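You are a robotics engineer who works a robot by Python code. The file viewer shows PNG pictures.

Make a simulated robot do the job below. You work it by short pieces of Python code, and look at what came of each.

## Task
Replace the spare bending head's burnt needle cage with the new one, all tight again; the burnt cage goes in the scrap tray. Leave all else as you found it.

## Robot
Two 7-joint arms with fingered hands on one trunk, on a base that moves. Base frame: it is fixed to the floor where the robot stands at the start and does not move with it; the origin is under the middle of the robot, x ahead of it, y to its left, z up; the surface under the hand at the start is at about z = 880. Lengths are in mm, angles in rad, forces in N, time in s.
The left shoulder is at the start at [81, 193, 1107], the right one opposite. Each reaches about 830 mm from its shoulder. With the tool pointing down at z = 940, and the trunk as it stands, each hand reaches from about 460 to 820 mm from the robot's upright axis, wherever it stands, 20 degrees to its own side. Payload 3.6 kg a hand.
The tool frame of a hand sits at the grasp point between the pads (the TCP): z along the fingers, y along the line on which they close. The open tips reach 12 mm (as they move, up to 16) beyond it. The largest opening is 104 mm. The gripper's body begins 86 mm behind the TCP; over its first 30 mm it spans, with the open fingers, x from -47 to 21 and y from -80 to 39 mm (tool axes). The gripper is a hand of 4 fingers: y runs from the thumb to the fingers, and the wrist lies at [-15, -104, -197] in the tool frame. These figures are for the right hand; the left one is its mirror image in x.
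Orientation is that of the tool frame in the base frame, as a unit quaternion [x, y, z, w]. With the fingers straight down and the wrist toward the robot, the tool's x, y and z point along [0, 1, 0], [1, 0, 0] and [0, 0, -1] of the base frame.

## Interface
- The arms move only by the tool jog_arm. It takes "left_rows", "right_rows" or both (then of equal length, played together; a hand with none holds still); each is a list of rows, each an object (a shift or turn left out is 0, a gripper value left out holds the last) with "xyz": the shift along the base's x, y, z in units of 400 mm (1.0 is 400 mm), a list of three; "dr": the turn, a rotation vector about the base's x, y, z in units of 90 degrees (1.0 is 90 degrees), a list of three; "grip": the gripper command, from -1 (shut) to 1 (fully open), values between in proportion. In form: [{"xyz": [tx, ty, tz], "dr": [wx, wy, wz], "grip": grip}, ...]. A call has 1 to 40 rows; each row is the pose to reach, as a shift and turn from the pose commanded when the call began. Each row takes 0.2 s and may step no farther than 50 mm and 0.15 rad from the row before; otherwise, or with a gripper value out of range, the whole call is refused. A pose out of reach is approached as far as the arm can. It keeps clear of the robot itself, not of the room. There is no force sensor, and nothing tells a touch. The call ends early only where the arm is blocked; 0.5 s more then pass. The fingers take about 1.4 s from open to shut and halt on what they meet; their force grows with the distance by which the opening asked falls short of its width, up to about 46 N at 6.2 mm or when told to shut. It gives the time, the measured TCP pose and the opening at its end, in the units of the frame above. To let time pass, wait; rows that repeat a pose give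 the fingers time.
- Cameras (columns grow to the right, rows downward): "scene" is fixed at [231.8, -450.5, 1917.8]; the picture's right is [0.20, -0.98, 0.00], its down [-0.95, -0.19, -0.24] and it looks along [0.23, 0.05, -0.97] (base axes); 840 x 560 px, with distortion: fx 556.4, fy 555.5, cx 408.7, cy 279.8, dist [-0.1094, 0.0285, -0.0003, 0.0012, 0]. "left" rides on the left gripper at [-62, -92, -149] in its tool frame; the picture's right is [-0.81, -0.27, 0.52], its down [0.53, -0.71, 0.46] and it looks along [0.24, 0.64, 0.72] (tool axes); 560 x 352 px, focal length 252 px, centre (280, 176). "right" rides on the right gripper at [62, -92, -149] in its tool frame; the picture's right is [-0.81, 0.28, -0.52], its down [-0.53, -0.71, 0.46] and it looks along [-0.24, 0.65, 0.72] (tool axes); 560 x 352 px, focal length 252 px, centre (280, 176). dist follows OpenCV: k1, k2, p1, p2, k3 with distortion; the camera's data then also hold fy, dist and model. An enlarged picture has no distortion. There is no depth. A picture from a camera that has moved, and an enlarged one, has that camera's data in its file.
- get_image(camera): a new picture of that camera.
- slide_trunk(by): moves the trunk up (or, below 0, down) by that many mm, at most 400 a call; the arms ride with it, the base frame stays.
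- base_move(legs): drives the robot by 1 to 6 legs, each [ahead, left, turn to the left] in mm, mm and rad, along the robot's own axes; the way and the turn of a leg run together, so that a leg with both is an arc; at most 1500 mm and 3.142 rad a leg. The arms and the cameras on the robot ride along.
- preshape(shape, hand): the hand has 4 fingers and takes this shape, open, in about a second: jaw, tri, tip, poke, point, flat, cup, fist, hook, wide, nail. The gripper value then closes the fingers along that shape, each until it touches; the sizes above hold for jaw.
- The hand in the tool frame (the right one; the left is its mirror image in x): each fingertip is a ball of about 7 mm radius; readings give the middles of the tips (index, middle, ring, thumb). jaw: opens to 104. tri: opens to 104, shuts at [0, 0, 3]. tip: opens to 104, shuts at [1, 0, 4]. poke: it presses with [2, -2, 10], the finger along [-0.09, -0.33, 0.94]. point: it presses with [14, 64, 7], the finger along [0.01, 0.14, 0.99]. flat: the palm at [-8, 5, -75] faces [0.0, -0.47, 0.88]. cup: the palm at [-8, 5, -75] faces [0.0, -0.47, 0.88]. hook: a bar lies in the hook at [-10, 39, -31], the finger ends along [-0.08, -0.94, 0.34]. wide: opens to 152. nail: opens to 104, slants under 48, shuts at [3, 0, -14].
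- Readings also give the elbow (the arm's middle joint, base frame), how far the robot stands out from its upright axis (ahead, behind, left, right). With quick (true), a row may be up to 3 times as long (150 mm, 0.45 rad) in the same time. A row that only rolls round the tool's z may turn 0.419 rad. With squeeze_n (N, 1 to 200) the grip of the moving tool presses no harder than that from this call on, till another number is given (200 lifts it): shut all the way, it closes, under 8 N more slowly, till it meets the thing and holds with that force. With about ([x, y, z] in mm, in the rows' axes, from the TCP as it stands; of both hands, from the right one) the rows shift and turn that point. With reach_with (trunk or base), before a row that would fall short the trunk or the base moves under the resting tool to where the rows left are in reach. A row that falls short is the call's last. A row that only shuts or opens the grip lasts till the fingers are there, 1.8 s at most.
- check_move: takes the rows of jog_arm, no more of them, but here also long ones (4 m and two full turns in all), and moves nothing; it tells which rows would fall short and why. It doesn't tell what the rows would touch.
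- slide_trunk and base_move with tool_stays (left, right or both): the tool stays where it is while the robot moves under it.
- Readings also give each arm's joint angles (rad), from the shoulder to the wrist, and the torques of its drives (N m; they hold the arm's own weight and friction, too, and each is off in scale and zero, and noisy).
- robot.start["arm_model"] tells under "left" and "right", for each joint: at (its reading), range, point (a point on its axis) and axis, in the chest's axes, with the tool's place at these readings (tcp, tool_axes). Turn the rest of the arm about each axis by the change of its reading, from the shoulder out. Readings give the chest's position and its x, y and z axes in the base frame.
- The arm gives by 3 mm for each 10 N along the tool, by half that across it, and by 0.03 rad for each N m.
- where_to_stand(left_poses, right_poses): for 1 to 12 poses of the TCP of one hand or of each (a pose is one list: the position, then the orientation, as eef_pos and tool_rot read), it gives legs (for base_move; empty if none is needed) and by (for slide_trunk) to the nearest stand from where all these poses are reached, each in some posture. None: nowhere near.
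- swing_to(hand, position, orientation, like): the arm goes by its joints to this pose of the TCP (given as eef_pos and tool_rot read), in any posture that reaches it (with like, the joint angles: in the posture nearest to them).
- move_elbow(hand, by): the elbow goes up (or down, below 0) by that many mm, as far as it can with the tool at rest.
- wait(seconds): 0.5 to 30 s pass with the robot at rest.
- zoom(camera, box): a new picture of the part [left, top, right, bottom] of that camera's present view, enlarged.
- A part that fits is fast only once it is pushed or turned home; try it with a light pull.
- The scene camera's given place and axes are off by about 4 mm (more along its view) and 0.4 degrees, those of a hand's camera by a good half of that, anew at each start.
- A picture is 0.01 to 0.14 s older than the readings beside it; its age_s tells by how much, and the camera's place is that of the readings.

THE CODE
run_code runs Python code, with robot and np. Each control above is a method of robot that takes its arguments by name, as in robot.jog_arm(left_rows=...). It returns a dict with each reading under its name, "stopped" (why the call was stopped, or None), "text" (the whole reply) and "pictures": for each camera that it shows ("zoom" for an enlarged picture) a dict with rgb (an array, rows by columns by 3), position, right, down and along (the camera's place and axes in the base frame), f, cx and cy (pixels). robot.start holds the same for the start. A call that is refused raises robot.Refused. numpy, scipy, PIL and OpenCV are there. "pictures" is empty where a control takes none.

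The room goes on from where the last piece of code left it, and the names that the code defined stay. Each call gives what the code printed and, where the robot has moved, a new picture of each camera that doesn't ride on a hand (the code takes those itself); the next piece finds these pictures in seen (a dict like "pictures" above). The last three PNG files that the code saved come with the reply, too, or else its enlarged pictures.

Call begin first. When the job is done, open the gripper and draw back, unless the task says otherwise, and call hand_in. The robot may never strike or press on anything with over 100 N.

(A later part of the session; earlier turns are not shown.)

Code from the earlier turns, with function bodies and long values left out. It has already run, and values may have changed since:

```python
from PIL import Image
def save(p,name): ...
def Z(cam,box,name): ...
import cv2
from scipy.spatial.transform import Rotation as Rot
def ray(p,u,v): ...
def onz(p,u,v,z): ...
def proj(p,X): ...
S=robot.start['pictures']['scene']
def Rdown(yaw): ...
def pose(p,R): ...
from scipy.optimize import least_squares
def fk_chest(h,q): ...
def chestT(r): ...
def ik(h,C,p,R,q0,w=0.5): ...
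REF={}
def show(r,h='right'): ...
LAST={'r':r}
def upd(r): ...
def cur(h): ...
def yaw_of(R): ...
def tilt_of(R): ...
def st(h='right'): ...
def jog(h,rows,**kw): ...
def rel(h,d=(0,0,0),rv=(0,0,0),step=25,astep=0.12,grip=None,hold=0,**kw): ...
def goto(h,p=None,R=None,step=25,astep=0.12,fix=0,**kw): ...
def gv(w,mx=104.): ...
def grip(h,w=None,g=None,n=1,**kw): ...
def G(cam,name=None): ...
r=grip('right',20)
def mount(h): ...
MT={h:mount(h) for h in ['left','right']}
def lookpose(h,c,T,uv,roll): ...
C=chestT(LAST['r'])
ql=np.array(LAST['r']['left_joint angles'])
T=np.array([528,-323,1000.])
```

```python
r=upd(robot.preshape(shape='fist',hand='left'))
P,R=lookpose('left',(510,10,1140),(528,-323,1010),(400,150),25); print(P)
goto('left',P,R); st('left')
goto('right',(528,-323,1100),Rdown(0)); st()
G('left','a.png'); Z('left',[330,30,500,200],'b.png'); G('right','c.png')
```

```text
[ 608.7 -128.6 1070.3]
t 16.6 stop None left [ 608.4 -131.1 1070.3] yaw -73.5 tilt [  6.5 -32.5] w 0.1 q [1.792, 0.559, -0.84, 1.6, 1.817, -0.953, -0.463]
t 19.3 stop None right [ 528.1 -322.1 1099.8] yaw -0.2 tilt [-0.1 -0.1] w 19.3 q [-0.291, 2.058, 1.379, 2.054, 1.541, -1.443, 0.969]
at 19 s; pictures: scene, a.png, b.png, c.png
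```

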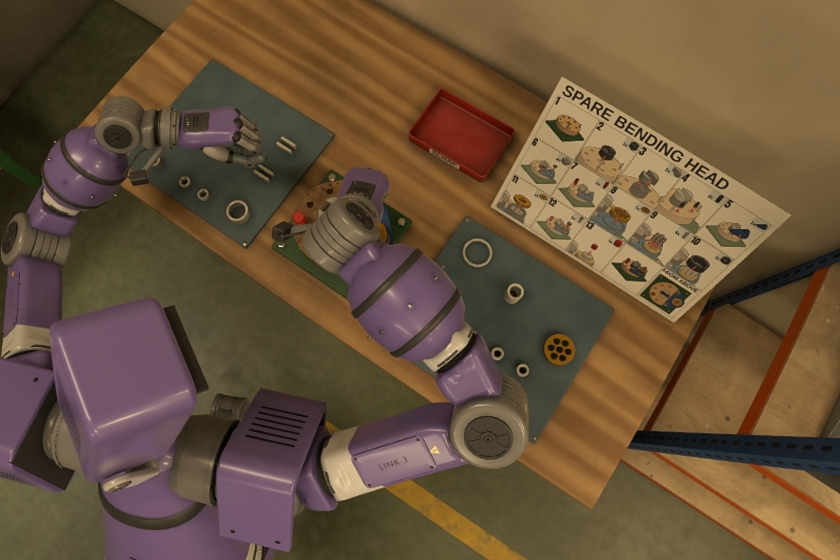

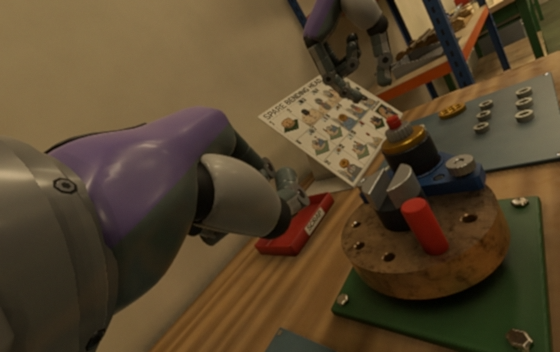

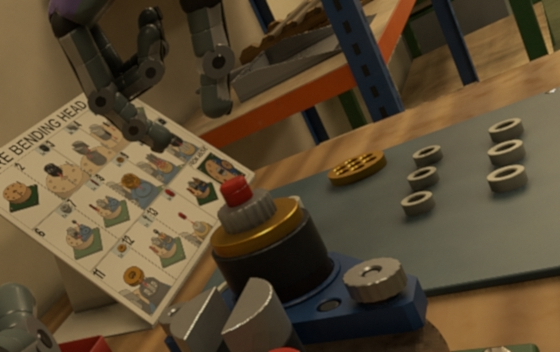

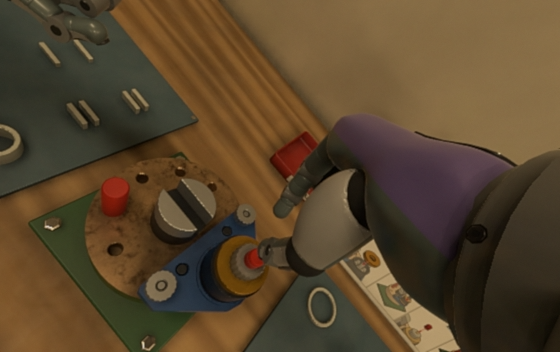

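```python
def camnow(h):
    if h=='scene': return S
    P,R=cur(h); M=R.as_matrix()@MT[h][1]
    return dict(position=P+R.apply(MT[h][0]),right=M[:,0],down=M[:,1],along=M[:,2],f=251.7,cx=280.,cy=176.)
def ZP(cam,X,mag=6,name=None):
    u,v=proj(camnow(cam),X)[0]
    W,H=(840,560) if cam=='scene' else (560,352)
    w,h=W/mag,H/mag
    l=float(np.clip(u-w/2,0,W-w)); t=float(np.clip(v-h/2,0,H-h))
    r=upd(robot.zoom(camera=cam,box=[l,t,l+w,t+h])); p=r['pictures']['zoom']
    p['cam']=cam
    if cam!='scene': p['tcp']=cur(cam)
    if name: save(p,name)
    return p
def tri(obs):
    A=np.zeros((3,3));b=np.zeros(3)
    for p,u,v in obs:
        o,d=ray(p,u,v); M=np.eye(3)-np.outer(d,d); A+=M;b+=M@o
    X=np.linalg.solve(A,b)
    return X,[np.linalg.norm(np.cross(X-ray(*o)[0],ray(*o)[1])).round(2) for o in obs]
pl=G('left'); pr=G('right')
print(tri([(pl,392,118),(REF['head'],517,262),(pr,255,258)]))
a=ZP('left',(525,-323,1020),5,'a.png'); b=ZP('left',(528,-323,1120),4,'b.png'); c=ZP('right',(520,-323,1010),4,'c.png')
print(robot.zoom(camera='left',box=[330,30,500,200]).keys())
```

```text
(array([ 516.9, -330.9, 1048.6]), [np.float64(4.61), np.float64(6.2), np.float64(2.34)])
dict_keys(['stopped', 'text', '2.07 times; it has an f, cx and cy of its own', 'pictures'])
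at 19 s; pictures: a.png, b.png, c.png
```

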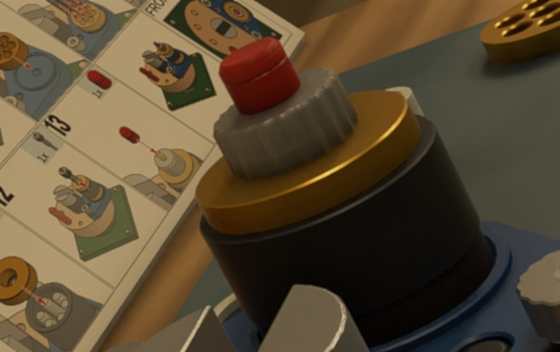

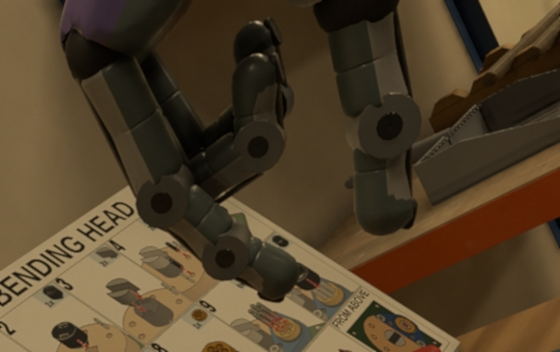

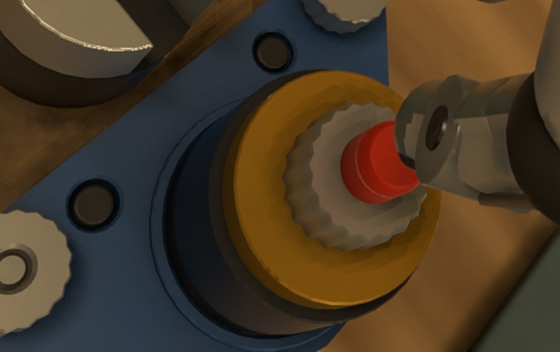

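```python
from scipy.ndimage import map_coordinates,gaussian_filter,gaussian_filter1d
def sample(p,X,ch=None):
    sh=X.shape[:-1]; uv=proj(p,X.reshape(-1,3)); im=np.asarray(p['rgb'],np.float32)
    u=(uv[:,0]-0.5).reshape(sh).astype(np.float32); v=(uv[:,1]-0.5).reshape(sh).astype(np.float32)
    return cv2.remap(im,u,v,cv2.INTER_CUBIC,borderMode=cv2.BORDER_CONSTANT,borderValue=(np.nan,)*3)
def topview(p,c,half=40,n=400):
    g=np.linspace(half,-half,n); X=np.stack([c[0]+g[:,None]+0*g[None,:],c[1]+0*g[:,None]+g[None,:],np.full((n,n),c[2])],-1)
    return np.nan_to_num(sample(p,X)).clip(0,255).astype(np.uint8)
def sideview(p,c,half=40,n=500,asp=1.0):
    # picture on the vertical plane through c that faces the camera
    d=np.array(c,float)-p['position']; d[2]=0; d/=np.linalg.norm(d); rt=np.array([d[1],-d[0],0])
    g=np.linspace(-half,half,n); gv_=np.linspace(half*asp,-half*asp,int(n*asp))
    X=np.array(c,float)+g[None,:,None]*rt+gv_[:,None,None]*np.array([0,0,1.])
    return np.nan_to_num(sample(p,X)).clip(0,255).astype(np.uint8)
def gam(im,g=0.7): return (255*(im/255.)**g).astype(np.uint8)
def out(ims,name,cols=None,g=0.75):
    if not isinstance(ims,list): ims=[ims]
    cols=cols or len(ims); h=max(i.shape[0] for i in ims); w=max(i.shape[1] for i in ims)
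    rows=(len(ims)+cols-1)//cols; A=np.zeros((rows*h,cols*w,3),np.uint8)
    for k,i in enumerate(ims): A[k//cols*h:k//cols*h+i.shape[0],k%cols*w:k%cols*w+i.shape[1]]=i
    Image.fromarray(gam(A,g)).save(name)
def circ(c,r,n=90,a0=0,a1=360):
    a=np.radians(np.linspace(a0,a1,n,endpoint=False)); return np.array(c,float)+r*np.stack([np.cos(a),np.sin(a),0*a],1)
def coarse(p,c,edges,rng=8,w=(.33,.33,.33)):
    res=0.2; half=rng+max(e[0] for e in edges)+2; n=int(2*half/res)|1; res=2*half/(n-1)
    im=topview(p,c,half,n).astype(np.float32)@np.array(w,np.float32); im=np.log(gaussian_filter(im,1.0)+15)
    m=int((max(e[0] for e in edges)+1.5)/res); yy,xx=np.mgrid[-m:m+1,-m:m+1]*res; rr=np.hypot(xx,yy)
    K=sum(pol*(rr-r)*np.exp(-(rr-r)**2/(2*0.4**2)) for r,pol in edges).astype(np.float32); K-=K.mean()
    sc=cv2.matchTemplate(im.astype(np.float32),K,cv2.TM_CCORR); i,j=np.unravel_index(sc.argmax(),sc.shape)
    return np.array([c[0]+half-(i+m)*res,c[1]+half-(j+m)*res,c[2]])
def fitc(p,c,r,pol,win=1.2,w=(.33,.33,.33),a0=0,a1=360,fixr=False,its=2,n=120):
    c=np.array(c,float).copy()
    for it in range(its):
        a=np.radians(np.linspace(a0,a1,n,endpoint=False)); s=np.arange(-win-0.4,win+0.4,0.04); U=np.stack([np.cos(a),np.sin(a),0*a],1)
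        X=c+(r+s)[None,:,None]*U[:,None,:]; I=sample(p,X)@np.array(w,np.float32)
        ok=~np.isnan(I).any(1); I=np.nan_to_num(I)
        g=gaussian_filter1d(I,3,axis=1,order=1); g=np.abs(g) if pol==0 else g*pol
        g[:,:10]=0;g[:,-10:]=0; k=g.argmax(1); gm=g.max(1)
        ok&=gm>0.25*np.median(gm[ok]) if ok.any() else ok
        if ok.sum()<15: return None
        Pts=(c+(r+s[k])[:,None]*U)[ok,:2]
        f=(lambda x:np.linalg.norm(Pts-x[:2],axis=1)-(r if fixr else x[2]))
        sol=least_squares(f,[c[0],c[1],r],loss='cauchy',f_scale=0.1); c[:2]=sol.x[:2]; r=r if fixr else sol.x[2]
        win=max(0.6,win*0.6)
    return c,r,float((np.abs(sol.fun)<0.2).sum()/n)
F0=dict(n1=(391.9,-537.5,895),n2=(371.7,-587.9,895),n3=(350.2,-640.1,895),n4=(336.3,-513.9,895),n5=(315.2,-566,895),n6=(293.8,-616,895))
np.set_printoptions(precision=2)
for k,c in F0.items():
    c=coarse(REF['sock'],c,[(12,-1),(7.2,1)]); print(k,fitc(REF['sock'],c,12,-1),fitc(REF['sock'],c,7.2,1))
c=coarse(REF['ring'],(558.6,-519.1,885),[(29,-1),(24.5,1)]); print(fitc(REF['ring'],c,29,-1,2),fitc(REF['ring'],c,24.5,1,2))
c=coarse(REF['ring'],(489.8,-598.1,920),[(16,-1),(11,1)]); print(fitc(REF['ring'],c,16,-1,2),fitc(REF['ring'],c,11,1,2))
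c=coarse(REF['cage'],(402.2,-701.3,890),[(29,-1)],w=(1,0,0)); print(fitc(REF['cage'],c,29,-1,2))
out([sideview(a,(517,-331,1020),40),sideview(b,(528,-323,1120),55)],'a.png')
```

```text
n1 (array([ 392.04, -538.16,  895.  ]), np.float64(11.475128398707684), 0.9) (array([ 392.02, -538.12,  895.  ]), np.float64(6.747044012762097), 1.0)
n2 (array([ 370.88, -589.01,  895.  ]), np.float64(11.477481002355681), 0.9) (array([ 370.88, -588.95,  895.  ]), np.float64(6.7459180851133365), 1.0)
n3 (array([ 349.7 , -639.87,  895.  ]), np.float64(11.466966995765802), 0.9083333333333333) (array([ 349.72, -639.78,  895.  ]), np.float64(6.742457867969737), 1.0)
n4 (array([ 336.53, -515.19,  895.  ]), np.float64(11.448978350410222), 0.7833333333333333) (array([ 336.6 , -515.08,  895.  ]), np.float64(6.743074962907864), 1.0)
n5 (array([ 315.41, -566.01,  895.  ]), np.float64(11.474048033568327), 0.7833333333333333) (array([ 315.44, -565.92,  895.  ]), np.float64(6.744383779900624), 1.0)
n6 (array([ 294.25, -616.87,  895.  ]), np.float64(11.483651061504775), 0.8) (array([ 293.98, -617.37,  895.  ]), np.float64(7.252664660882737), 0.6333333333333333)
(array([ 557.88, -520.14,  885.  ]), np.float64(28.494628086009627), 0.9833333333333333) (array([ 557.77, -520.11,  885.  ]), np.float64(23.762668604427567), 0.925)
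(array([ 487.02, -599.35,  920.  ]), np.float64(15.188217278791086), 0.8916666666666667) (array([ 486.96, -599.27,  920.  ]), np.float64(10.454330308374002), 0.9916666666666667)
(array([ 401.78, -702.6 ,  890.  ]), np.float64(29.09820641359998), 0.975)
at 19 s; pictures: a.png
```

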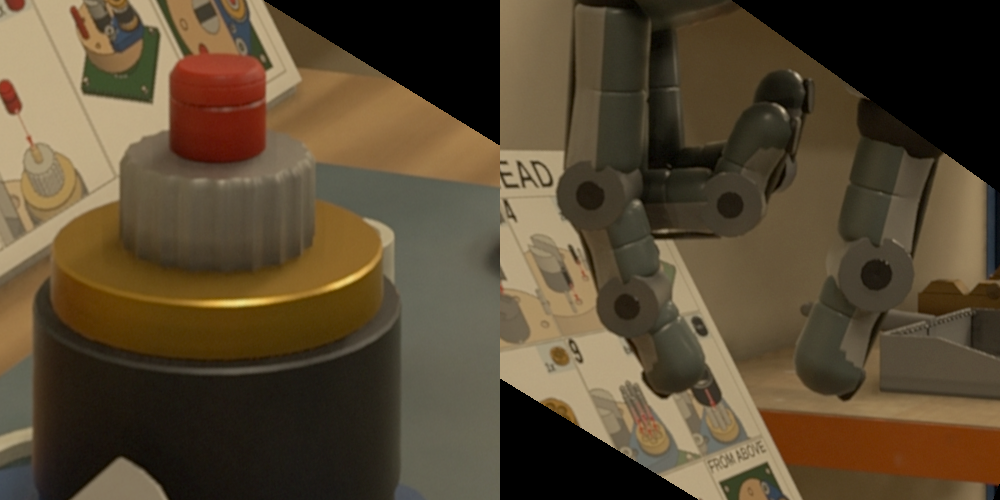

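```python
FE={ 'n1':[(392.04,-538.16,895),11.47,6.75],'n2':[(370.88,-589.01,895),11.47,6.75],'n3':[(349.7,-639.87,895),11.47,6.75],
 'n4':[(336.53,-515.19,895),11.47,6.75],'n5':[(315.41,-566.01,895),11.47,6.75],'n6':[(294.25,-616.87,895),11.47,6.75],
 'ring':[(557.88,-520.14,885),28.5,23.76],'tall':[(487.02,-599.35,920),15.19,10.45],'cage':[(401.78,-702.6,890),29.1,None]}
def visible(cam,X,m=15):
    c=camnow(cam)
    if (np.array(X)-c['position'])@c['along']<50: return False
    u,v=proj(c,X)[0]
    if not(m<u<560-m and m<v<352-m): return False
    if cam=='left': u=560-u
    return u<250-m or v<110-m or (v>285+m and u<420)
VIEWS=[]
def collect(cam,keys=None):
    got=[]
    for k in (keys or FE):
        X=FE[k][0]
        if visible(cam,X):
            d=np.linalg.norm(camnow(cam)['position']-X); mag=min(6,352/251.7*d/(2*FE[k][1]+25)*0.8)
            p=ZP(cam,X,mag); VIEWS.append((k,p)); got.append(k)
    print(cam,got)
goto('right',(500,-400,1120)); goto('right',(430,-600,1080))
for P,yaw,tl in [((430,-640,1000),0,(0,0,0)),((400,-680,1000),-40,(0,0,0)),((450,-590,1000),35,(0,0,0)),((440,-520,1000),80,(0,0,0))]:
    goto('right',P,Rot.from_rotvec(np.radians(tl))*Rdown(yaw)); robot.wait(seconds=0.5); G('right'); st(); collect('right')
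G('right','a.png')
```

```text
t 24.2 stop None right [ 430.5 -640.2 1000.1] yaw 0.0 tilt [0.   0.16] w 19.3 q [-0.216, 1.269, 1.293, 1.768, 1.501, -1.449, -0.094]
right ['n1', 'n2', 'ring', 'tall', 'cage']
t 26.3 stop None right [ 397.2 -680.8  999.9] yaw -39.8 tilt [ 0.2  -0.16] w 19.3 q [-0.311, 1.215, 1.414, 1.922, 1.119, -1.588, 0.578]
right ['n1', 'n2', 'n3', 'tall']
t 29.3 stop None right [ 452.  -591.   998.8] yaw 35.1 tilt [-0.16 -0.56] w 19.3 q [-0.202, 1.426, 1.183, 1.614, 1.876, -1.477, -0.649]
right ['n1', 'n2', 'n4', 'n5']
t 31.6 stop None right [ 440.6 -517.8 1000.1] yaw 79.8 tilt [-0.08  0.35] w 19.3 q [-0.22, 1.616, 1.045, 1.564, 2.239, -1.656, -1.246]
right ['n1', 'n2', 'n4', 'n5']
at 32 s; pictures: scene, a.png
```

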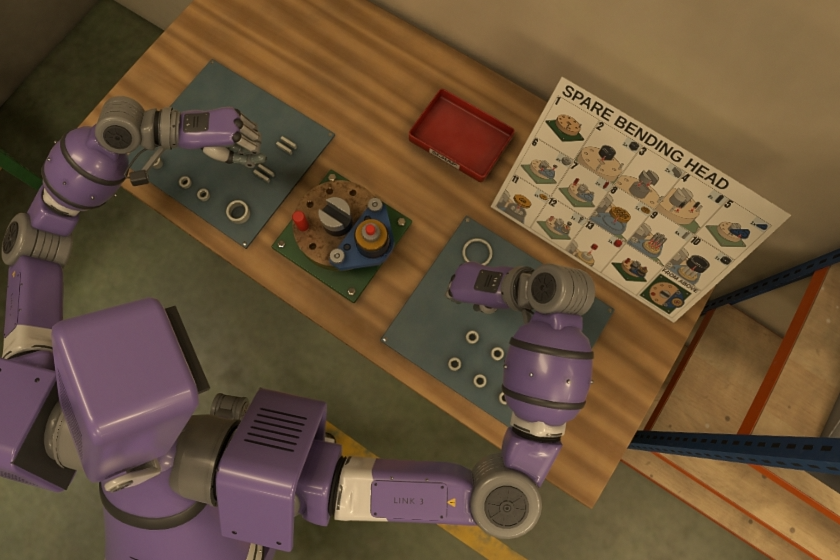

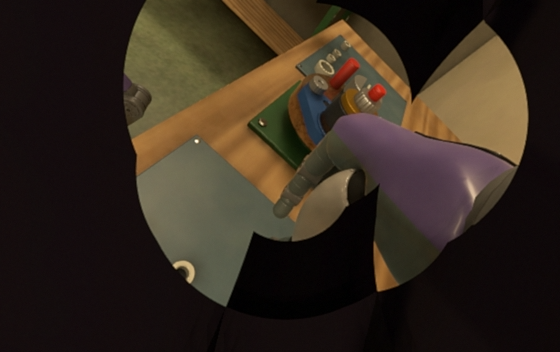

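```python
VIEWS=VIEWS[:-4]
for P,yaw,tl in [((400,-600,980),20,(0,0,0)),((370,-660,960),0,(0,0,0)),((350,-650,980),-30,(0,15,0)),((330,-700,980),-60,(0,0,0)),((420,-640,1000),-10,(-18,0,0)),((440,-700,1000),0,(0,-18,0)),((420,-620,1000),10,(15,0,0)),((460,-620,1080),0,(0,10,0))]:
    goto('right',P,Rot.from_rotvec(np.radians(tl))*Rdown(yaw)); robot.wait(seconds=0.5); G('right'); st(); collect('right')
G('right','a.png')
```

```text
t 34.4 stop None right [ 398.5 -600.7  980.3] yaw 20.0 tilt [-0.16 -0.03] w 19.3 q [-0.236, 1.182, 1.316, 1.847, 1.689, -1.504, -0.401]
right ['n1', 'n2', 'n3', 'n4', 'n5', 'cage']
t 35.9 stop None right [ 369.8 -662.3  958.7] yaw -0.1 tilt [ 0.16 -0.  ] w 19.3 q [-0.279, 1.061, 1.375, 1.829, 1.501, -1.461, -0.244]
right ['n1', 'n2', 'n3', 'n4', 'n5', 'n6', 'ring']
t 37.8 stop None right [ 350.  -649.9  981. ] yaw -30.8 tilt [-15.02   0.11] w 19.3 q [-0.374, 1.206, 1.442, 1.979, 1.225, -1.778, 0.414]
right ['n1', 'n2', 'n3', 'n4', 'n5', 'n6', 'tall']
t 39.6 stop None right [ 330.6 -698.3  979.7] yaw -60.1 tilt [0.33 0.09] w 19.3 q [-0.379, 1.063, 1.484, 2.054, 0.974, -1.717, 0.829]
right ['n2', 'n3', 'cage']
t 42.2 stop None right [ 420.7 -640.2 1000. ] yaw -9.7 tilt [ -0.38 -17.88] w 19.3 q [-0.405, 1.227, 1.422, 2.091, 1.129, -1.442, 0.182]
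right ['n1', 'n2', 'n3', 'ring', 'tall']
t 43.9 stop None right [ 442.1 -698.9  998.6] yaw 0.3 tilt [17.93  0.21] w 19.3 q [-0.237, 1.148, 1.326, 1.63, 1.641, -1.148, -0.393]
right ['ring', 'tall']
t 45.5 stop None right [ 417.9 -620.9 1002.1] yaw 9.7 tilt [ 0.01 14.52] w 19.3 q [-0.283, 1.272, 1.333, 1.599, 1.848, -1.475, -0.29]
right ['n1', 'n2', 'n4', 'ring', 'cage']
t 47.3 stop None right [ 458.6 -619.5 1080.8] yaw -0.2 tilt [-9.93  0.26] w 19.3 q [-0.257, 1.607, 1.415, 1.532, 1.576, -1.698, 0.0]
right ['n1', 'n2', 'n4', 'ring', 'tall', 'cage']
at 48 s; pictures: scene, a.png
```

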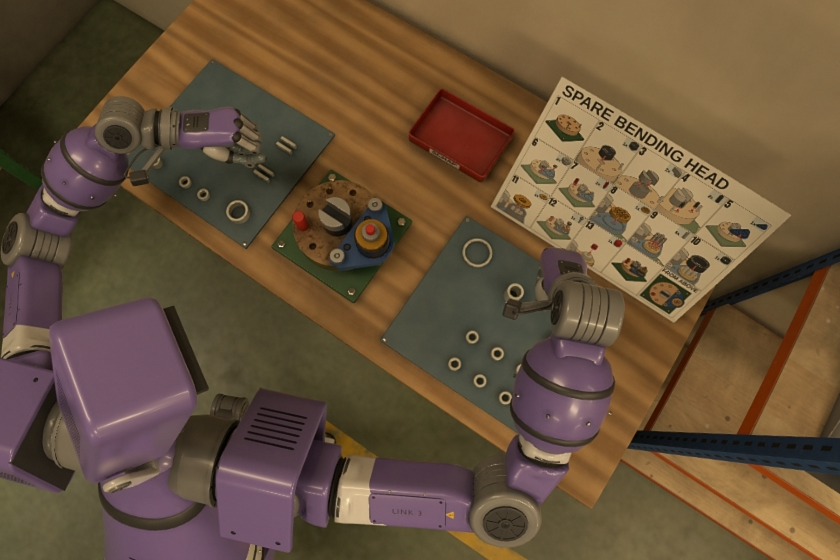

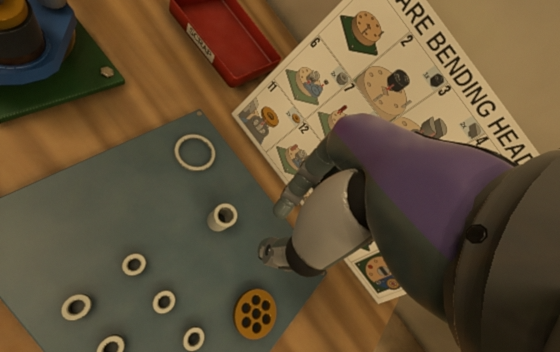

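```python
np.set_printoptions(precision=3)
for i in range(2):
    r=upd(robot.wait(seconds=0.5)); print(r['right_eef_pos'],r['right_tool_rot'],mount('right')[0],mount('left')[0])
print(robot.get_image(camera='right').keys())
np.set_printoptions(precision=2)
def measure(k,p):
    c,ro,ri=FE[k]
    if k=='cage':
        c1=coarse(p,c,[(ro,-1)],rng=12,w=(1,0,-0.5)); f=fitc(p,c1,ro,-1,1.5,w=(1,0,0))
    else:
        c1=coarse(p,c,[(ro,-1),(ri,1)],rng=12); f=fitc(p,c1,ro,-1,1.0); f2=fitc(p,c1,ri,1,1.0)
        if f2 is not None and (f is None or f2[2]>f[2]): return f2
    return f
ims=[];OB=[]
for k,p in VIEWS:
    f=measure(k,p)
    if f is None: print(k,'none'); continue
    OB.append((k,p,f)); print(k,f[0],round(f[1],2),round(f[2],2))
```

```text
[458.5, -619.6, 1080.4] [0.706, 0.703, -0.06, -0.063] [  63.23   -92.208 -149.034] [ -60.067  -93.307 -146.198]
[458.5, -619.6, 1080.4] [0.706, 0.703, -0.06, -0.063] [  63.23   -92.191 -148.936] [ -60.164  -93.331 -146.21 ]
dict_keys(['stopped', 'text', 'taken', 'pictures'])
n1 [ 402.2  -545.61  895.  ] 6.75 1.0
n2 [ 380.81 -596.4   895.  ] 6.75 1.0
ring [ 570.62 -527.43  885.  ] 24.09 1.0
tall [ 498.14 -607.22  920.  ] 10.6 1.0
cage [ 411.93 -712.04  890.  ] 29.78 0.98
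n1 [ 401.01 -545.37  895.  ] 6.79 0.85
n2 [ 379.66 -596.42  895.  ] 6.77 1.0
n3 [ 358.28 -647.48  895.  ] 6.78 1.0
tall [ 497.1  -607.05  920.  ] 10.64 1.0
n1 [ 403.85 -544.44  895.  ] 11.6 1.0
n2 [ 382.3  -595.63  895.  ] 6.79 1.0
n4 [ 348.   -521.17  895.  ] 6.8 1.0
n5 [ 326.56 -572.23  895.  ] 6.8 1.0
n1 [ 403.9 -545.3  895. ] 11.6 1.0
n2 [ 382.37 -596.48  895.  ] 6.79 1.0
n3 [ 361.02 -647.66  895.  ] 6.8 1.0
n4 [ 348.03 -521.97  895.  ] 11.59 1.0
n5 [ 326.58 -573.14  895.  ] 6.79 1.0
cage [ 406.78 -695.29  890.  ] 29.23 0.17
n1 [ 403.32 -545.4   895.  ] 6.82 1.0
n2 [ 381.72 -596.7   895.  ] 6.82 1.0
n3 [ 360.11 -648.02  895.  ] 6.82 1.0
n4 [ 347.33 -521.84  895.  ] 6.83 1.0
n5 [ 325.72 -573.1   895.  ] 6.82 1.0
n6 [ 304.11 -624.42  895.  ] 6.82 1.0
ring [ 569.84 -527.94  885.  ] 24.01 0.53
n1 [ 400.74 -544.39  895.  ] 6.8 1.0
n2 [ 379.19 -595.58  895.  ] 6.8 1.0
n3 [ 357.62 -646.82  895.  ] 6.8 1.0
n4 [ 344.95 -520.87  895.  ] 6.81 1.0
n5 [ 323.35 -572.03  895.  ] 6.8 1.0
n6 [ 301.76 -623.26  895.  ] 6.8 1.0
tall [ 497.62 -606.95  920.  ] 10.71 0.99
n2 [ 378.99 -595.69  895.  ] 6.81 1.0
n3 [ 357.51 -646.91  895.  ] 6.8 1.0
cage [ 410.52 -712.1   890.  ] 30.02 0.99
n1 [ 402.21 -547.55  895.  ] 6.84 1.0
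n2 [ 380.56 -598.98  895.  ] 6.84 1.0
n3 [ 358.9  -650.44  895.  ] 6.84 1.0
ring [ 568.96 -529.92  885.  ] 24.0 0.5
tall [ 499.88 -611.07  920.  ] 10.78 0.99
ring [ 569.09 -528.34  885.  ] 28.78 0.56
tall [ 501.52 -607.05  920.  ] 10.78 1.0
n1 [ 403.   -545.05  895.  ] 6.76 1.0
n2 [ 381.58 -595.91  895.  ] 6.76 1.0
n4 [ 347.51 -521.65  895.  ] 6.77 1.0
ring [ 567.82 -527.84  885.  ] 28.56 0.52
cage [ 413.23 -710.92  890.  ] 29.83 0.76
n1 [ 401.82 -545.22  895.  ] 6.75 1.0
n2 [ 380.42 -596.18  895.  ] 6.74 1.0
n4 [ 346.24 -521.9   895.  ] 6.77 1.0
ring [ 569.36 -527.13  885.  ] 28.95 1.0
tall [ 496.95 -606.97  920.  ] 10.57 1.0
cage [ 410.33 -711.61  890.  ] 29.65 1.0
at 49 s; pictures: scene
```

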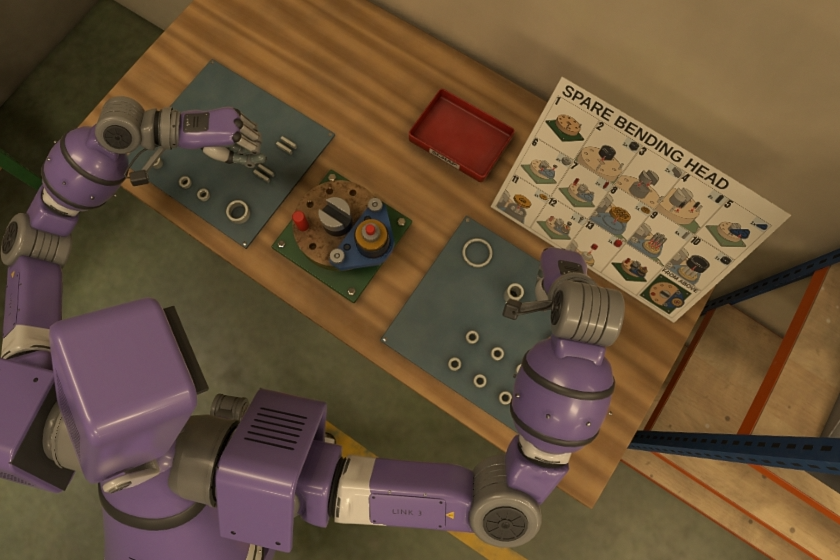

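```python
keys=list(FE)
good=[(k,p,f) for k,p,f in OB if f[2]>0.74]
def camM(p): return np.stack([p['right'],p['down'],p['along']],1)
def ba(good,useeef=False):
    obs=[]
    for k,p,f in good:
        M=camM(p); d=M.T@(f[0]-p['position']); d/=d[2]
        if useeef:
            P,R=p['tcp']; obs.append((keys.index(k),P+R.apply(MT['right'][0]),R.as_matrix()@MT['right'][1],d))
        else: obs.append((keys.index(k),np.array(p['position']),M,d))
    def fun(x):
        dR=Rot.from_rotvec(x[3:6]*1e-3).as_matrix(); X=x[6:].reshape(-1,3); o=[]
        for i,c,M,d in obs:
            v=(M@dR).T@(X[i]-(c+M@x[:3])); o+=list(v[:2]-d[:2]*v[2])
        return np.r_[o,x[:3]*0.1/2.5,x[3:6]*0.1/4]
    x0=np.r_[np.zeros(6),np.array([FE[k][0] for k in keys]).ravel()]
    s=least_squares(fun,x0); 
    cov=np.linalg.inv(s.jac.T@s.jac)*np.mean(s.fun[:-6]**2)
    return s,np.sqrt(np.diag(cov))
for u in [False,True]:
    s,sd=ba(good,u); print(s.x[:6],sd[:6],'rms',np.sqrt(np.mean(s.fun[:-6]**2))); print(s.x[6:].reshape(-1,3)); 
    if not u: print(s.fun[:-6].reshape(-1,2).T)
```

```text
[-1.31 -3.85 -3.87 -5.48  9.35  3.25] [0.51 0.49 0.37 1.74 1.98 1.39] rms 0.347352216882839
[[ 402.79 -543.9   900.07]
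 [ 381.01 -594.6   900.04]
 [ 359.21 -645.41  900.48]
 [ 347.64 -519.91  899.3 ]
 [ 325.71 -570.5   900.14]
 [ 303.85 -621.52  899.47]
 [ 569.8  -527.43  890.58]
 [ 496.31 -605.79  927.96]
 [ 410.05 -708.88  898.67]]
[[ 0.31  0.56 -0.05  0.54  0.64 -0.19 -0.01  0.21  0.12  0.42  0.51  0.57  0.37 -0.16 -0.17 -0.09 -0.14 -0.27 -0.48 -0.48 -0.34 -0.37 -0.51 -0.38  0.75  0.65
   0.61  0.6   0.4   0.32  0.71 -0.3  -0.16 -0.14 -0.24 -0.3  -0.14 -0.76 -0.6  -0.55 -0.4  -0.53 -0.4  -0.1  -0.05 -0.29  0.05  0.1   0.15]
 [-0.32 -0.14 -0.02 -0.5   0.01  0.13  0.19  0.15 -0.09  0.78  0.67  0.51  0.4   0.09  0.02  0.06 -0.1  -0.32  0.12  0.15 -0.03  0.18 -0.1   0.01 -0.02  0.05
  -0.01 -0.11 -0.02 -0.2   0.29  0.22  0.1   0.38 -0.23 -0.29 -0.4  -0.13 -0.11 -0.59 -0.5  -0.44 -0.02  0.09  0.16 -0.1   0.02  0.12 -0.1 ]]
[-1.85 -2.28 -3.49 -6.24  9.47  1.25] [0.7  0.66 0.51 2.37 2.73 1.92] rms 0.47302411238386133
[[ 401.66 -545.05  900.5 ]
 [ 380.1  -595.39  900.3 ]
 [ 358.34 -645.45  901.16]
 [ 346.85 -521.57  899.48]
 [ 325.05 -571.97  900.23]
 [ 303.6  -622.41  900.21]
 [ 565.45 -528.52  894.98]
 [ 494.   -605.9   928.91]
 [ 408.88 -707.9   900.78]]
at 49 s; pictures: none, as the robot has not moved
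```

```python
s,sd=ba(good,False)
CAL={'right':s.x[:6].copy(),'left':np.zeros(6),'scene':np.zeros(6)}
for k,X in zip(keys,s.x[6:].reshape(-1,3)): FE[k][0]=X
def cor(p,cam=None):
    raw=p.get('raw',p); cam=cam or p['cam']; x=CAL[cam]; M=camM(raw); q=dict(raw)
    q['position']=np.array(raw['position'])+M@x[:3]; M2=M@Rot.from_rotvec(x[3:]*1e-3).as_matrix()
    q['right'],q['down'],q['along']=M2.T; q['raw']=raw; q['cam']=cam; return q
for k in REF: REF[k]['cam']='scene'
# scene camera from the mat features
sob=[]
for k,(src,c,r_,pol) in dict(n1=('sock',(392.04,-538.16,895),6.75,1),n2=('sock',(370.88,-589.01,895),6.75,1),n3=('sock',(349.7,-639.87,895),6.75,1),n4=('sock',(336.53,-515.19,895),6.75,1),n5=('sock',(315.41,-566.01,895),6.75,1),n6=('sock',(294.25,-616.87,895),11.47,-1),ring=('ring',(557.88,-520.14,885),28.5,-1),tall=('ring',(487,-599.3,920),10.45,1),cage=('cage',(401.78,-702.6,890),29.1,-1)).items():
    sob.append((k,REF[src],fitc(REF[src],c,r_,pol,0.6)))
def fs(x):
    CAL['scene']=x; o=[]
    for k,p,f in sob:
        o+=list((proj(cor(p),FE[k][0])-proj(p,f[0]))[0]/p['f']*1050)
    return np.r_[o,x[:3]*0.3/5,x[3:]*0.3/7]
s2=least_squares(fs,np.zeros(6)); CAL['scene']=s2.x; print(s2.x,s2.fun)
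goto('right',(500,-450,1130),Rdown(0)); HV=[]
for P,yaw in [((560,-390,1090),0),((540,-400,1090),-45),((590,-340,1090),35),((600,-400,1060),-10)]:
    goto('right',P,Rdown(yaw)); upd(robot.wait(seconds=0.5)); st(); HV.append(cor(ZP('right',(520,-325,1000),2.0)))
out([h['rgb'] for h in HV],'a.png',2)
```

```text
[-1.24 -4.88 -6.14  6.87  9.21  9.79] [ 0.12  0.02  0.05 -0.    0.16 -0.07 -0.07 -0.2  -0.2  -0.2  -0.17 -0.14 -0.33 -0.08 -0.12  0.37  0.55  0.29 -0.07 -0.29 -0.37  0.29  0.39  0.42]
t 52.7 stop None right [ 559.6 -391.6 1090.4] yaw 0.0 tilt [ 0.   -0.16] w 19.3 q [-0.363, 1.962, 1.396, 1.894, 1.513, -1.403, 0.716]
t 55.1 stop None right [ 538.8 -399.8 1091. ] yaw -45.1 tilt [ 0.09 -0.21] w 19.3 q [-0.304, 2.115, 1.316, 1.967, 1.374, -1.812, 1.576]
t 58.4 stop None right [ 590.5 -339.5 1088.3] yaw 34.9 tilt [0.05 0.1 ] w 19.3 q [-0.49, 2.086, 1.447, 1.663, 1.847, -1.225, 0.024]
t 60.6 stop None right [ 600.9 -400.5 1059. ] yaw -9.7 tilt [0.03 0.32] w 19.3 q [-0.41, 2.044, 1.292, 1.808, 1.4, -1.335, 0.887]
at 61 s; pictures: scene, a.png
```

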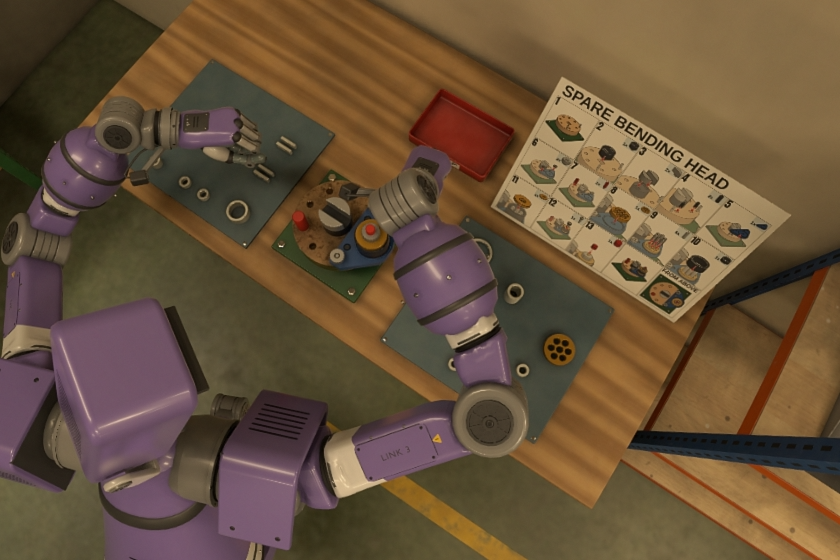

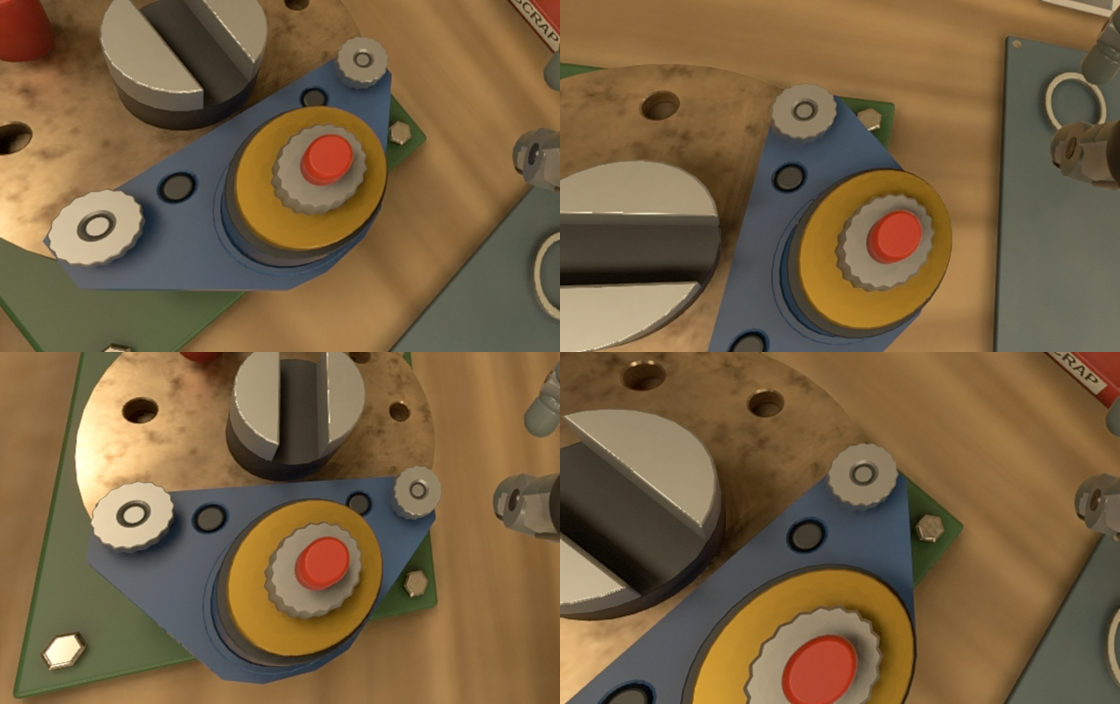

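```python
sr=cor(REF['roller']); sh=cor(REF['head'])
print('cap',tri([(HV[0],329,156),(HV[1],897-560,235),(HV[2],325,562-352),(HV[3],822-560,671-352)]),tri([(HV[0],329,156),(HV[1],897-560,235),(HV[2],325,562-352),(sh,517,262)]))
print('nutF',tri([(HV[0],362,59),(HV[1],804-560,110),(HV[2],418,489-352),(HV[3],863-560,473-352),(sh,535,170)]))
print('nutN',tri([(HV[0],96,226),(HV[2],133,513-352),(sh,393,361)]))
print('dowF',tri([(HV[1],789-560,177),(HV[3],806-560,536-352),(sh,507,223)]))
print('dowN',tri([(HV[0],177,187),(HV[2],209,517-352),(sh,430,328)]))
def multifit(views,c,r,pol,w=(.33,.33,.33),win=1.5,pr=True,**kw):
    c=np.array(c,float)
    for it in range(3):
        ob=[];fs_=[]
        for p in views:
            f=fitc(p,c,r,pol,win,w,**kw)
            if f is not None and f[2]>0.3: ob.append((p,*proj(p,f[0])[0])); fs_.append(f)
        X,e=tri(ob); r=np.median([f[1]*(o[0]['position'][2]-X[2])/(o[0]['position'][2]-c[2]) for f,o in zip(fs_,ob)]); c=X; win=max(0.7,win*0.6)
    if pr: print(X,'r %.2f'%r,np.array(e),np.array([f[2] for f in fs_]))
    return X,r
out([topview(h,(524,-330,1027),40,300) for h in HV+[sr]],'a.png',3)
```

```text
cap (array([ 523.34, -333.68, 1049.35]), [np.float64(1.04), np.float64(0.51), np.float64(1.41), np.float64(0.86)]) (array([ 523.06, -333.76, 1051.17]), [np.float64(0.87), np.float64(0.36), np.float64(1.55), np.float64(1.23)])
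nutF (array([ 590.11, -324.77,  990.61]), [np.float64(0.43), np.float64(1.01), np.float64(1.32), np.float64(0.33), np.float64(1.68)])
nutN (array([ 483.81, -280.  ,  995.18]), [np.float64(0.97), np.float64(0.8), np.float64(0.19)])
dowF (array([ 565.09, -315.69,  980.54]), [np.float64(1.09), np.float64(0.13), np.float64(1.21)])
dowN (array([ 505.71, -291.89,  985.73]), [np.float64(0.97), np.float64(0.77), np.float64(0.28)])
at 61 s; pictures: a.png
```

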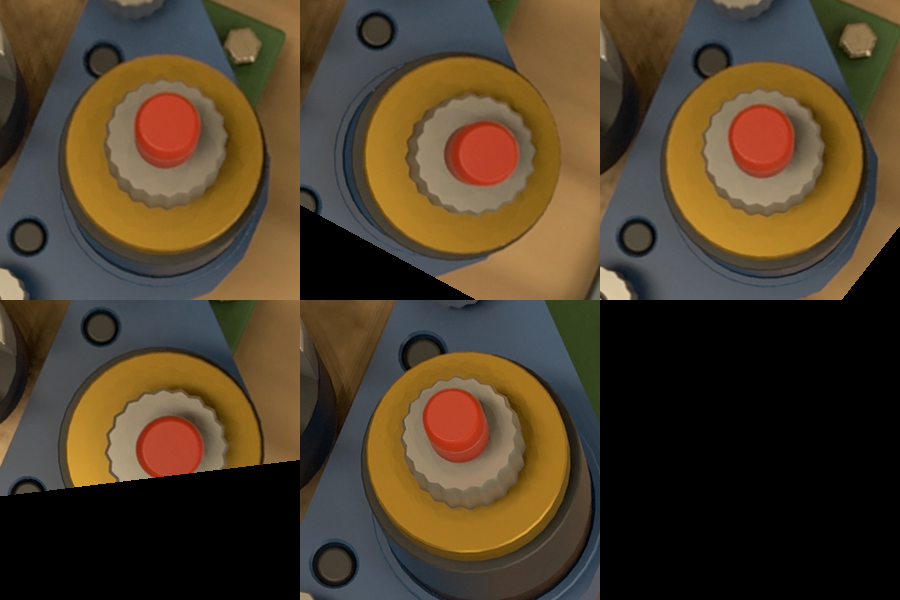

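```python
FH={'nutF':[np.array((590.1,-324.8,993.)),3.0,5.0],'nutN':[np.array((483.8,-280,993.)),3.0,5.0],'dowF':[np.array((565.1,-315.7,982.)),4.5,None],'dowN':[np.array((505.7,-291.9,982.)),4.5,None]}
ims=[]
for k in FH:
    for h in [HV[0],HV[2],HV[3],sr]: ims.append(topview(h,FH[k][0],12,160))
out(ims,'a.png',8)
LV=[]
for c,uv,roll in [((510,10,1140),(400,150),25),((470,-80,1220),(400,150),25),((420,-160,1230),(420,200),0)]:
    P,R=lookpose('left',c,(524,-320,1000),uv,roll); q,e=ik('left',chestT(LAST['r']),P,R,np.array(LAST['r']['left_joint angles'])); print(P,e,q)
```

```text
[ 607.03 -127.61 1066.13] 3.978818890336338e-05 [ 1.8   0.56 -0.85  1.6   1.82 -0.98 -0.46]
[ 583.07 -167.48 1104.37] 0.0012076604567043071 [ 2.13  0.43 -1.03  1.64  1.51 -1.2   0.06]
[ 539.81 -184.22 1092.65] 0.006042310299173364 [ 2.19  0.41 -1.13  1.95  1.13 -1.42  1.18]
at 61 s; pictures: a.png
```

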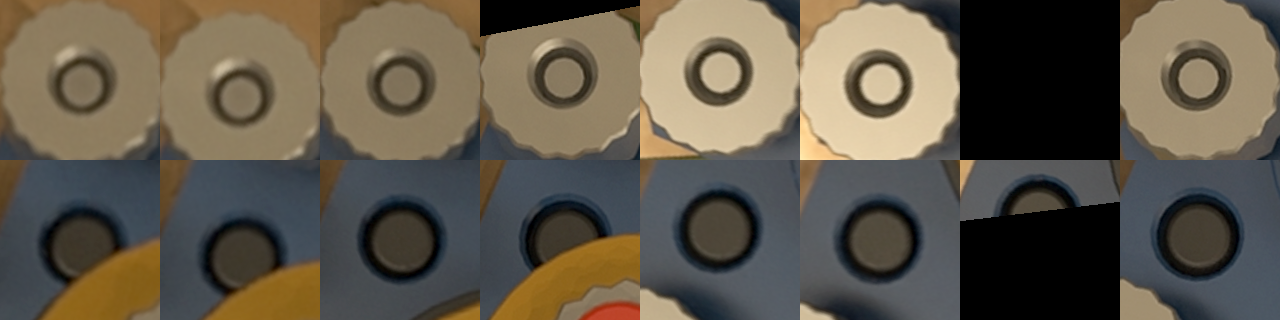

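```python
FE.update({k:[v[0],v[1]+8,None] for k,v in FH.items()})
nV=len(VIEWS)
for P,yaw,tl in [((560,-390,1100),0,(0,0,0)),((460,-400,1100),0,(0,0,0)),((440,-360,1120),-30,(0,0,0)),((500,-390,1110),-60,(0,0,0)),((500,-440,1110),20,(0,0,0)),((520,-450,1100),35,(15,0,0)),((440,-400,1110),0,(0,-20,0)),((570,-380,1130),10,(0,15,0))]:
    goto('right',P,Rot.from_rotvec(np.radians(tl))*Rdown(yaw)); upd(robot.wait(seconds=0.5)); st(); collect('right')
```

```text
t 62.2 stop None right [ 559.  -389.3 1100.1] yaw -0.3 tilt [-0.49 -0.16] w 19.3 q [-0.354, 1.979, 1.401, 1.876, 1.527, -1.422, 0.719]
right ['ring', 'nutF', 'nutN', 'dowF', 'dowN']
t 63.8 stop None right [ 458.9 -401.9 1100.8] yaw 0.2 tilt [ 0.16 -0.16] w 19.9 q [-0.194, 1.726, 1.426, 2.197, 1.602, -1.569, 0.777]
right ['tall', 'nutF', 'nutN', 'dowF', 'dowN']
t 65.7 stop None right [ 440.9 -358.5 1120.4] yaw -30.0 tilt [ 0.41 -0.03] w 19.9 q [-0.15, 1.995, 1.452, 2.276, 1.604, -1.871, 1.534]
right ['n3', 'n4', 'nutF', 'nutN', 'dowF', 'dowN']
t 67.7 stop None right [ 498.1 -390.9 1111.6] yaw -59.9 tilt [-0.22 -0.06] w 19.9 q [0.058, 2.251, 0.953, 2.004, 1.623, -1.817, 1.873]
right ['n4', 'nutF', 'dowF', 'dowN']
t 71.0 stop None right [ 501.6 -438.9 1110.3] yaw 20.1 tilt [-0.25  0.04] w 19.9 q [0.15, 1.782, 0.934, 1.878, 1.834, -1.351, 0.161]
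right ['nutF', 'nutN', 'dowF', 'dowN']
t 72.7 stop None right [ 519.7 -450.3 1097.1] yaw 33.8 tilt [-0.02 14.89] w 19.9 q [0.012, 1.745, 0.925, 1.623, 2.218, -1.246, -0.321]
right ['nutF', 'nutN', 'dowF', 'dowN']
t 74.8 stop None right [ 439.  -397.3 1111.2] yaw 0.1 tilt [19.55 -0.07] w 19.9 q [0.271, 1.475, 1.096, 2.489, 1.407, -1.477, 0.831]
right ['nutF', 'nutN', 'dowF', 'dowN']
t 76.9 stop None right [ 572.4 -380.3 1130.2] yaw 10.4 tilt [-14.79   0.24] w 19.9 q [-0.126, 2.258, 1.033, 1.449, 1.995, -1.433, 0.314]
right ['nutF', 'nutN', 'dowF', 'dowN']
at 77 s; pictures: scene, 225_zoom.png, 226_zoom.png, 227_zoom.png
```

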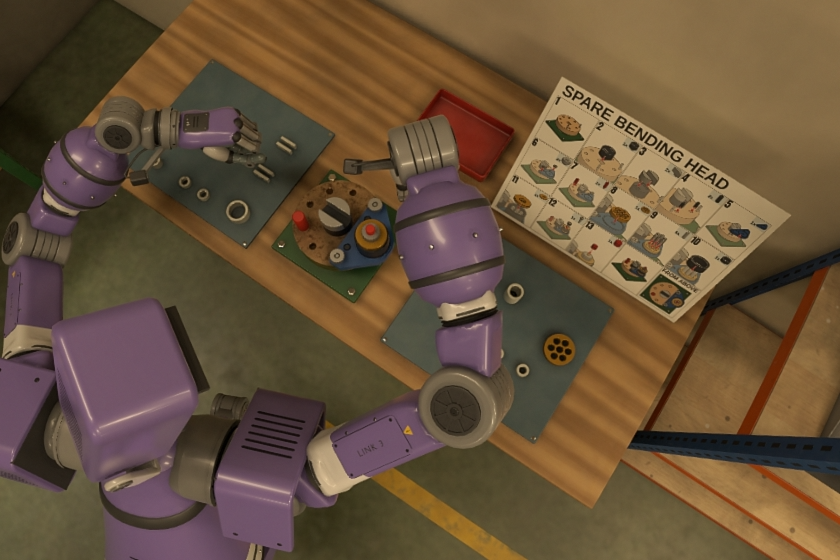

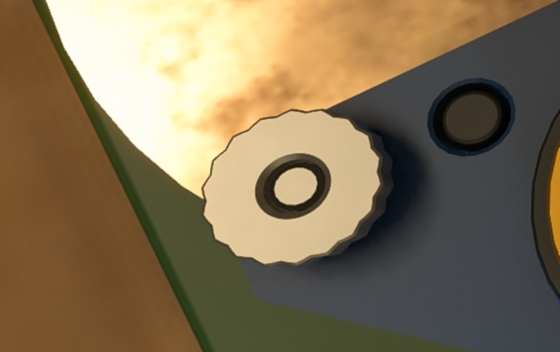

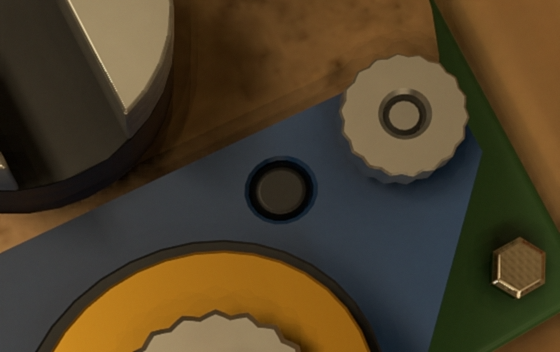

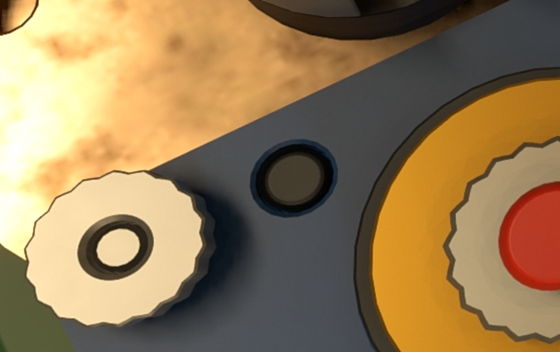

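```python
def meas2(k,p,rng=4):
    c=FE[k][0]
    if k.startswith('nut'):
        c1=coarse(p,c,[(3.0,-1),(4.3,1)],rng=rng); return fitc(p,c1,3.0,-1,0.6)
    if k.startswith('dow'):
        c1=coarse(p,c,[(4.6,-1),(6.2,1)],rng=rng,w=(0.6,0.3,0.1)); return fitc(p,c1,4.6,-1,0.7,w=(1,0,0))
    ro,ri=FE[k][1:]
    if k=='cage':
        c1=coarse(p,c,[(ro,-1)],rng=rng,w=(1,0,-0.3)); return fitc(p,c1,ro,-1,1.0,w=(1,0,0))
    c1=coarse(p,c,[(ro,-1),(ri,1)],rng=rng); f=fitc(p,c1,ro,-1,0.7); f2=fitc(p,c1,ri,1,0.7)
    return f2 if f2 is not None and (f is None or f2[2]>=f[2]) else f
ALL=list(VIEWS)+[(k,h['raw']) for h in HV for k in FH]+[(k,REF['roller']) for k in ['nutF','nutN','dowN']]+[(k,REF['sock']) for k in ['n1','n2','n3','n4','n5','n6']]+[('ring',REF['ring']),('tall',REF['ring']),('cage',REF['cage'])]
OBS=[]
for k,p in ALL:
    q=cor(p)
    try: f=meas2(k,q)
    except Exception as e: f=None
    if f is None or f[2]<0.8: continue
    d=camM(q).T@(f[0]-q['position']); OBS.append((k,p,d/d[2],f))
print(len(ALL),len(OBS))
keys=list(FE)
def BA(OBS,sp=0.3,sr_=1.0,so=0.08):
    ids={}; ob=[]
    for k,p,d,f in OBS:
        pid=(p['cam'],)+tuple(np.round(p['position'],2)); ids.setdefault(pid,len(ids)); ob.append((keys.index(k),p['cam'],ids[pid],np.array(p['position']),camM(p),d))
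    nk=len(keys); cams=['right','left','scene']; issc=np.array([pid[0]=='scene' for pid in ids])
    def fun(x):
        cal=x[:18].reshape(3,6); X=x[18:18+3*nk].reshape(-1,3); N=x[18+3*nk:].reshape(-1,6); o=[]
        dR=Rot.from_rotvec(cal[:,3:]*1e-3).as_matrix(); nR=Rot.from_rotvec(N[:,3:]*1e-3).as_matrix()
        for i,cam,j,c,M,d in ob:
            ci=cams.index(cam); v=(M@nR[j]@dR[ci]).T@(X[i]-(c+M@(cal[ci,:3]+N[j,:3]))); o+=list((v[:2]-d[:2]*v[2])/so)
        return np.r_[o,(cal/np.array([[2.5]*3+[4]*3]*2+[[5]*3+[7]*3])).ravel(),(N/np.array([sp]*3+[sr_]*3)*np.where(issc,100,1)[:,None]).ravel()]
    x0=np.r_[CAL['right'],CAL['left'],CAL['scene'],np.array([FE[k][0] for k in keys]).ravel(),np.zeros(6*len(ids))]
    s=least_squares(fun,x0,loss='soft_l1',f_scale=2.5,max_nfev=15); sd=np.sqrt(np.diag(np.linalg.inv(s.jac.T@s.jac)))
    print('cal',s.x[:18].reshape(3,6),'sd',sd[:6]); N=s.x[18+3*nk:].reshape(-1,6)
    print('rms obs',np.sqrt(np.mean(s.fun[:2*len(ob)]**2))*so,'noise',N.std(0))
    for k,X,e in zip(keys,s.x[18:18+3*nk].reshape(-1,3),sd[18:18+3*nk].reshape(-1,3)): print(k,X,e)
    return s,ids
s,ids=BA(OBS)
print(s.x[18+3*len(keys):].reshape(-1,6))
```

```text
118 98
cal [[-0.89 -4.21 -3.57 -4.58  7.59  4.34]
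 [-0.    0.   -0.   -0.   -0.    0.  ]
 [-1.34 -4.66 -5.64  6.9   9.35  8.65]] sd [0.52 0.45 0.52 1.02 1.36 0.94]
rms obs 0.2334053544042729 noise [0.56 0.9  0.6  0.37 0.31 0.36]
n1 [ 402.97 -543.92  899.85] [0.26 0.24 0.7 ]
n2 [ 381.16 -594.62  900.03] [0.25 0.25 0.7 ]
n3 [ 359.27 -645.28  900.65] [0.26 0.27 0.73]
n4 [ 347.63 -520.21  900.04] [0.26 0.25 0.71]
n5 [ 325.8  -570.82  899.98] [0.25 0.25 0.75]
n6 [ 303.93 -621.64  899.79] [0.26 0.28 0.81]
ring [ 568.4  -527.85  894.21] [0.37 0.31 0.76]
tall [ 496.64 -605.9   928.02] [0.3  0.27 0.7 ]
cage [ 410.19 -708.45  899.37] [0.31 0.39 0.89]
nutF [ 589.17 -324.91  992.04] [0.33 0.28 0.87]
nutN [ 484.19 -279.51  991.19] [0.28 0.28 0.84]
dowF [ 564.34 -315.71  981.  ] [0.33 0.28 1.16]
dowN [ 506.68 -291.25  978.97] [0.27 0.28 0.94]
[[ 0.87  0.04 -0.83  0.1   0.21 -0.05]
 [ 0.36  0.37 -0.65 -0.3   0.07  0.08]
 [ 0.6   1.19 -0.16 -0.37  0.17 -0.28]
 [ 0.02  0.51 -0.11 -0.29  0.06  0.11]
 [-0.4   0.65  0.55 -0.41 -0.43 -0.56]
 [ 0.53  0.55  0.13 -0.21  0.23  0.06]
 [-0.27  0.66 -0.17 -0.26 -0.15 -0.09]
 [-0.34  0.29  0.12 -0.03 -0.23 -0.42]
 [-0.35  0.5   0.16 -0.34 -0.03 -0.2 ]
 [-0.24  0.03 -0.2   0.03 -0.3  -0.17]
 [ 0.47  0.5  -0.5  -0.27  0.1  -0.03]
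 [-0.52  0.37 -0.16  0.34 -0.57 -0.03]
 [ 0.93 -1.49  1.17  0.41  0.39  0.96]
 [-1.26 -1.8   1.79  0.85 -0.92  1.17]
 [ 0.02 -0.58 -0.14  0.29 -0.08 -0.01]
 [-0.07 -0.38  0.11  0.19 -0.02  0.11]
 [-0.7  -2.33  0.14  0.88 -0.34  0.31]
 [ 0.94 -1.51  0.8   0.51  0.51  0.26]
 [-0.64 -0.66  0.    0.3  -0.3   0.18]
 [-0.09  0.87 -1.06 -0.33 -0.22 -0.18]
 [ 0.03 -0.15  0.08  0.1   0.04 -0.01]
 [ 0.88  0.08  0.01 -0.04  0.32 -0.07]
 [-0.23  0.9  -0.6  -0.31 -0.16 -0.09]
 [-0.    0.    0.   -0.    0.   -0.  ]]
at 77 s; pictures: none, as the robot has not moved
```

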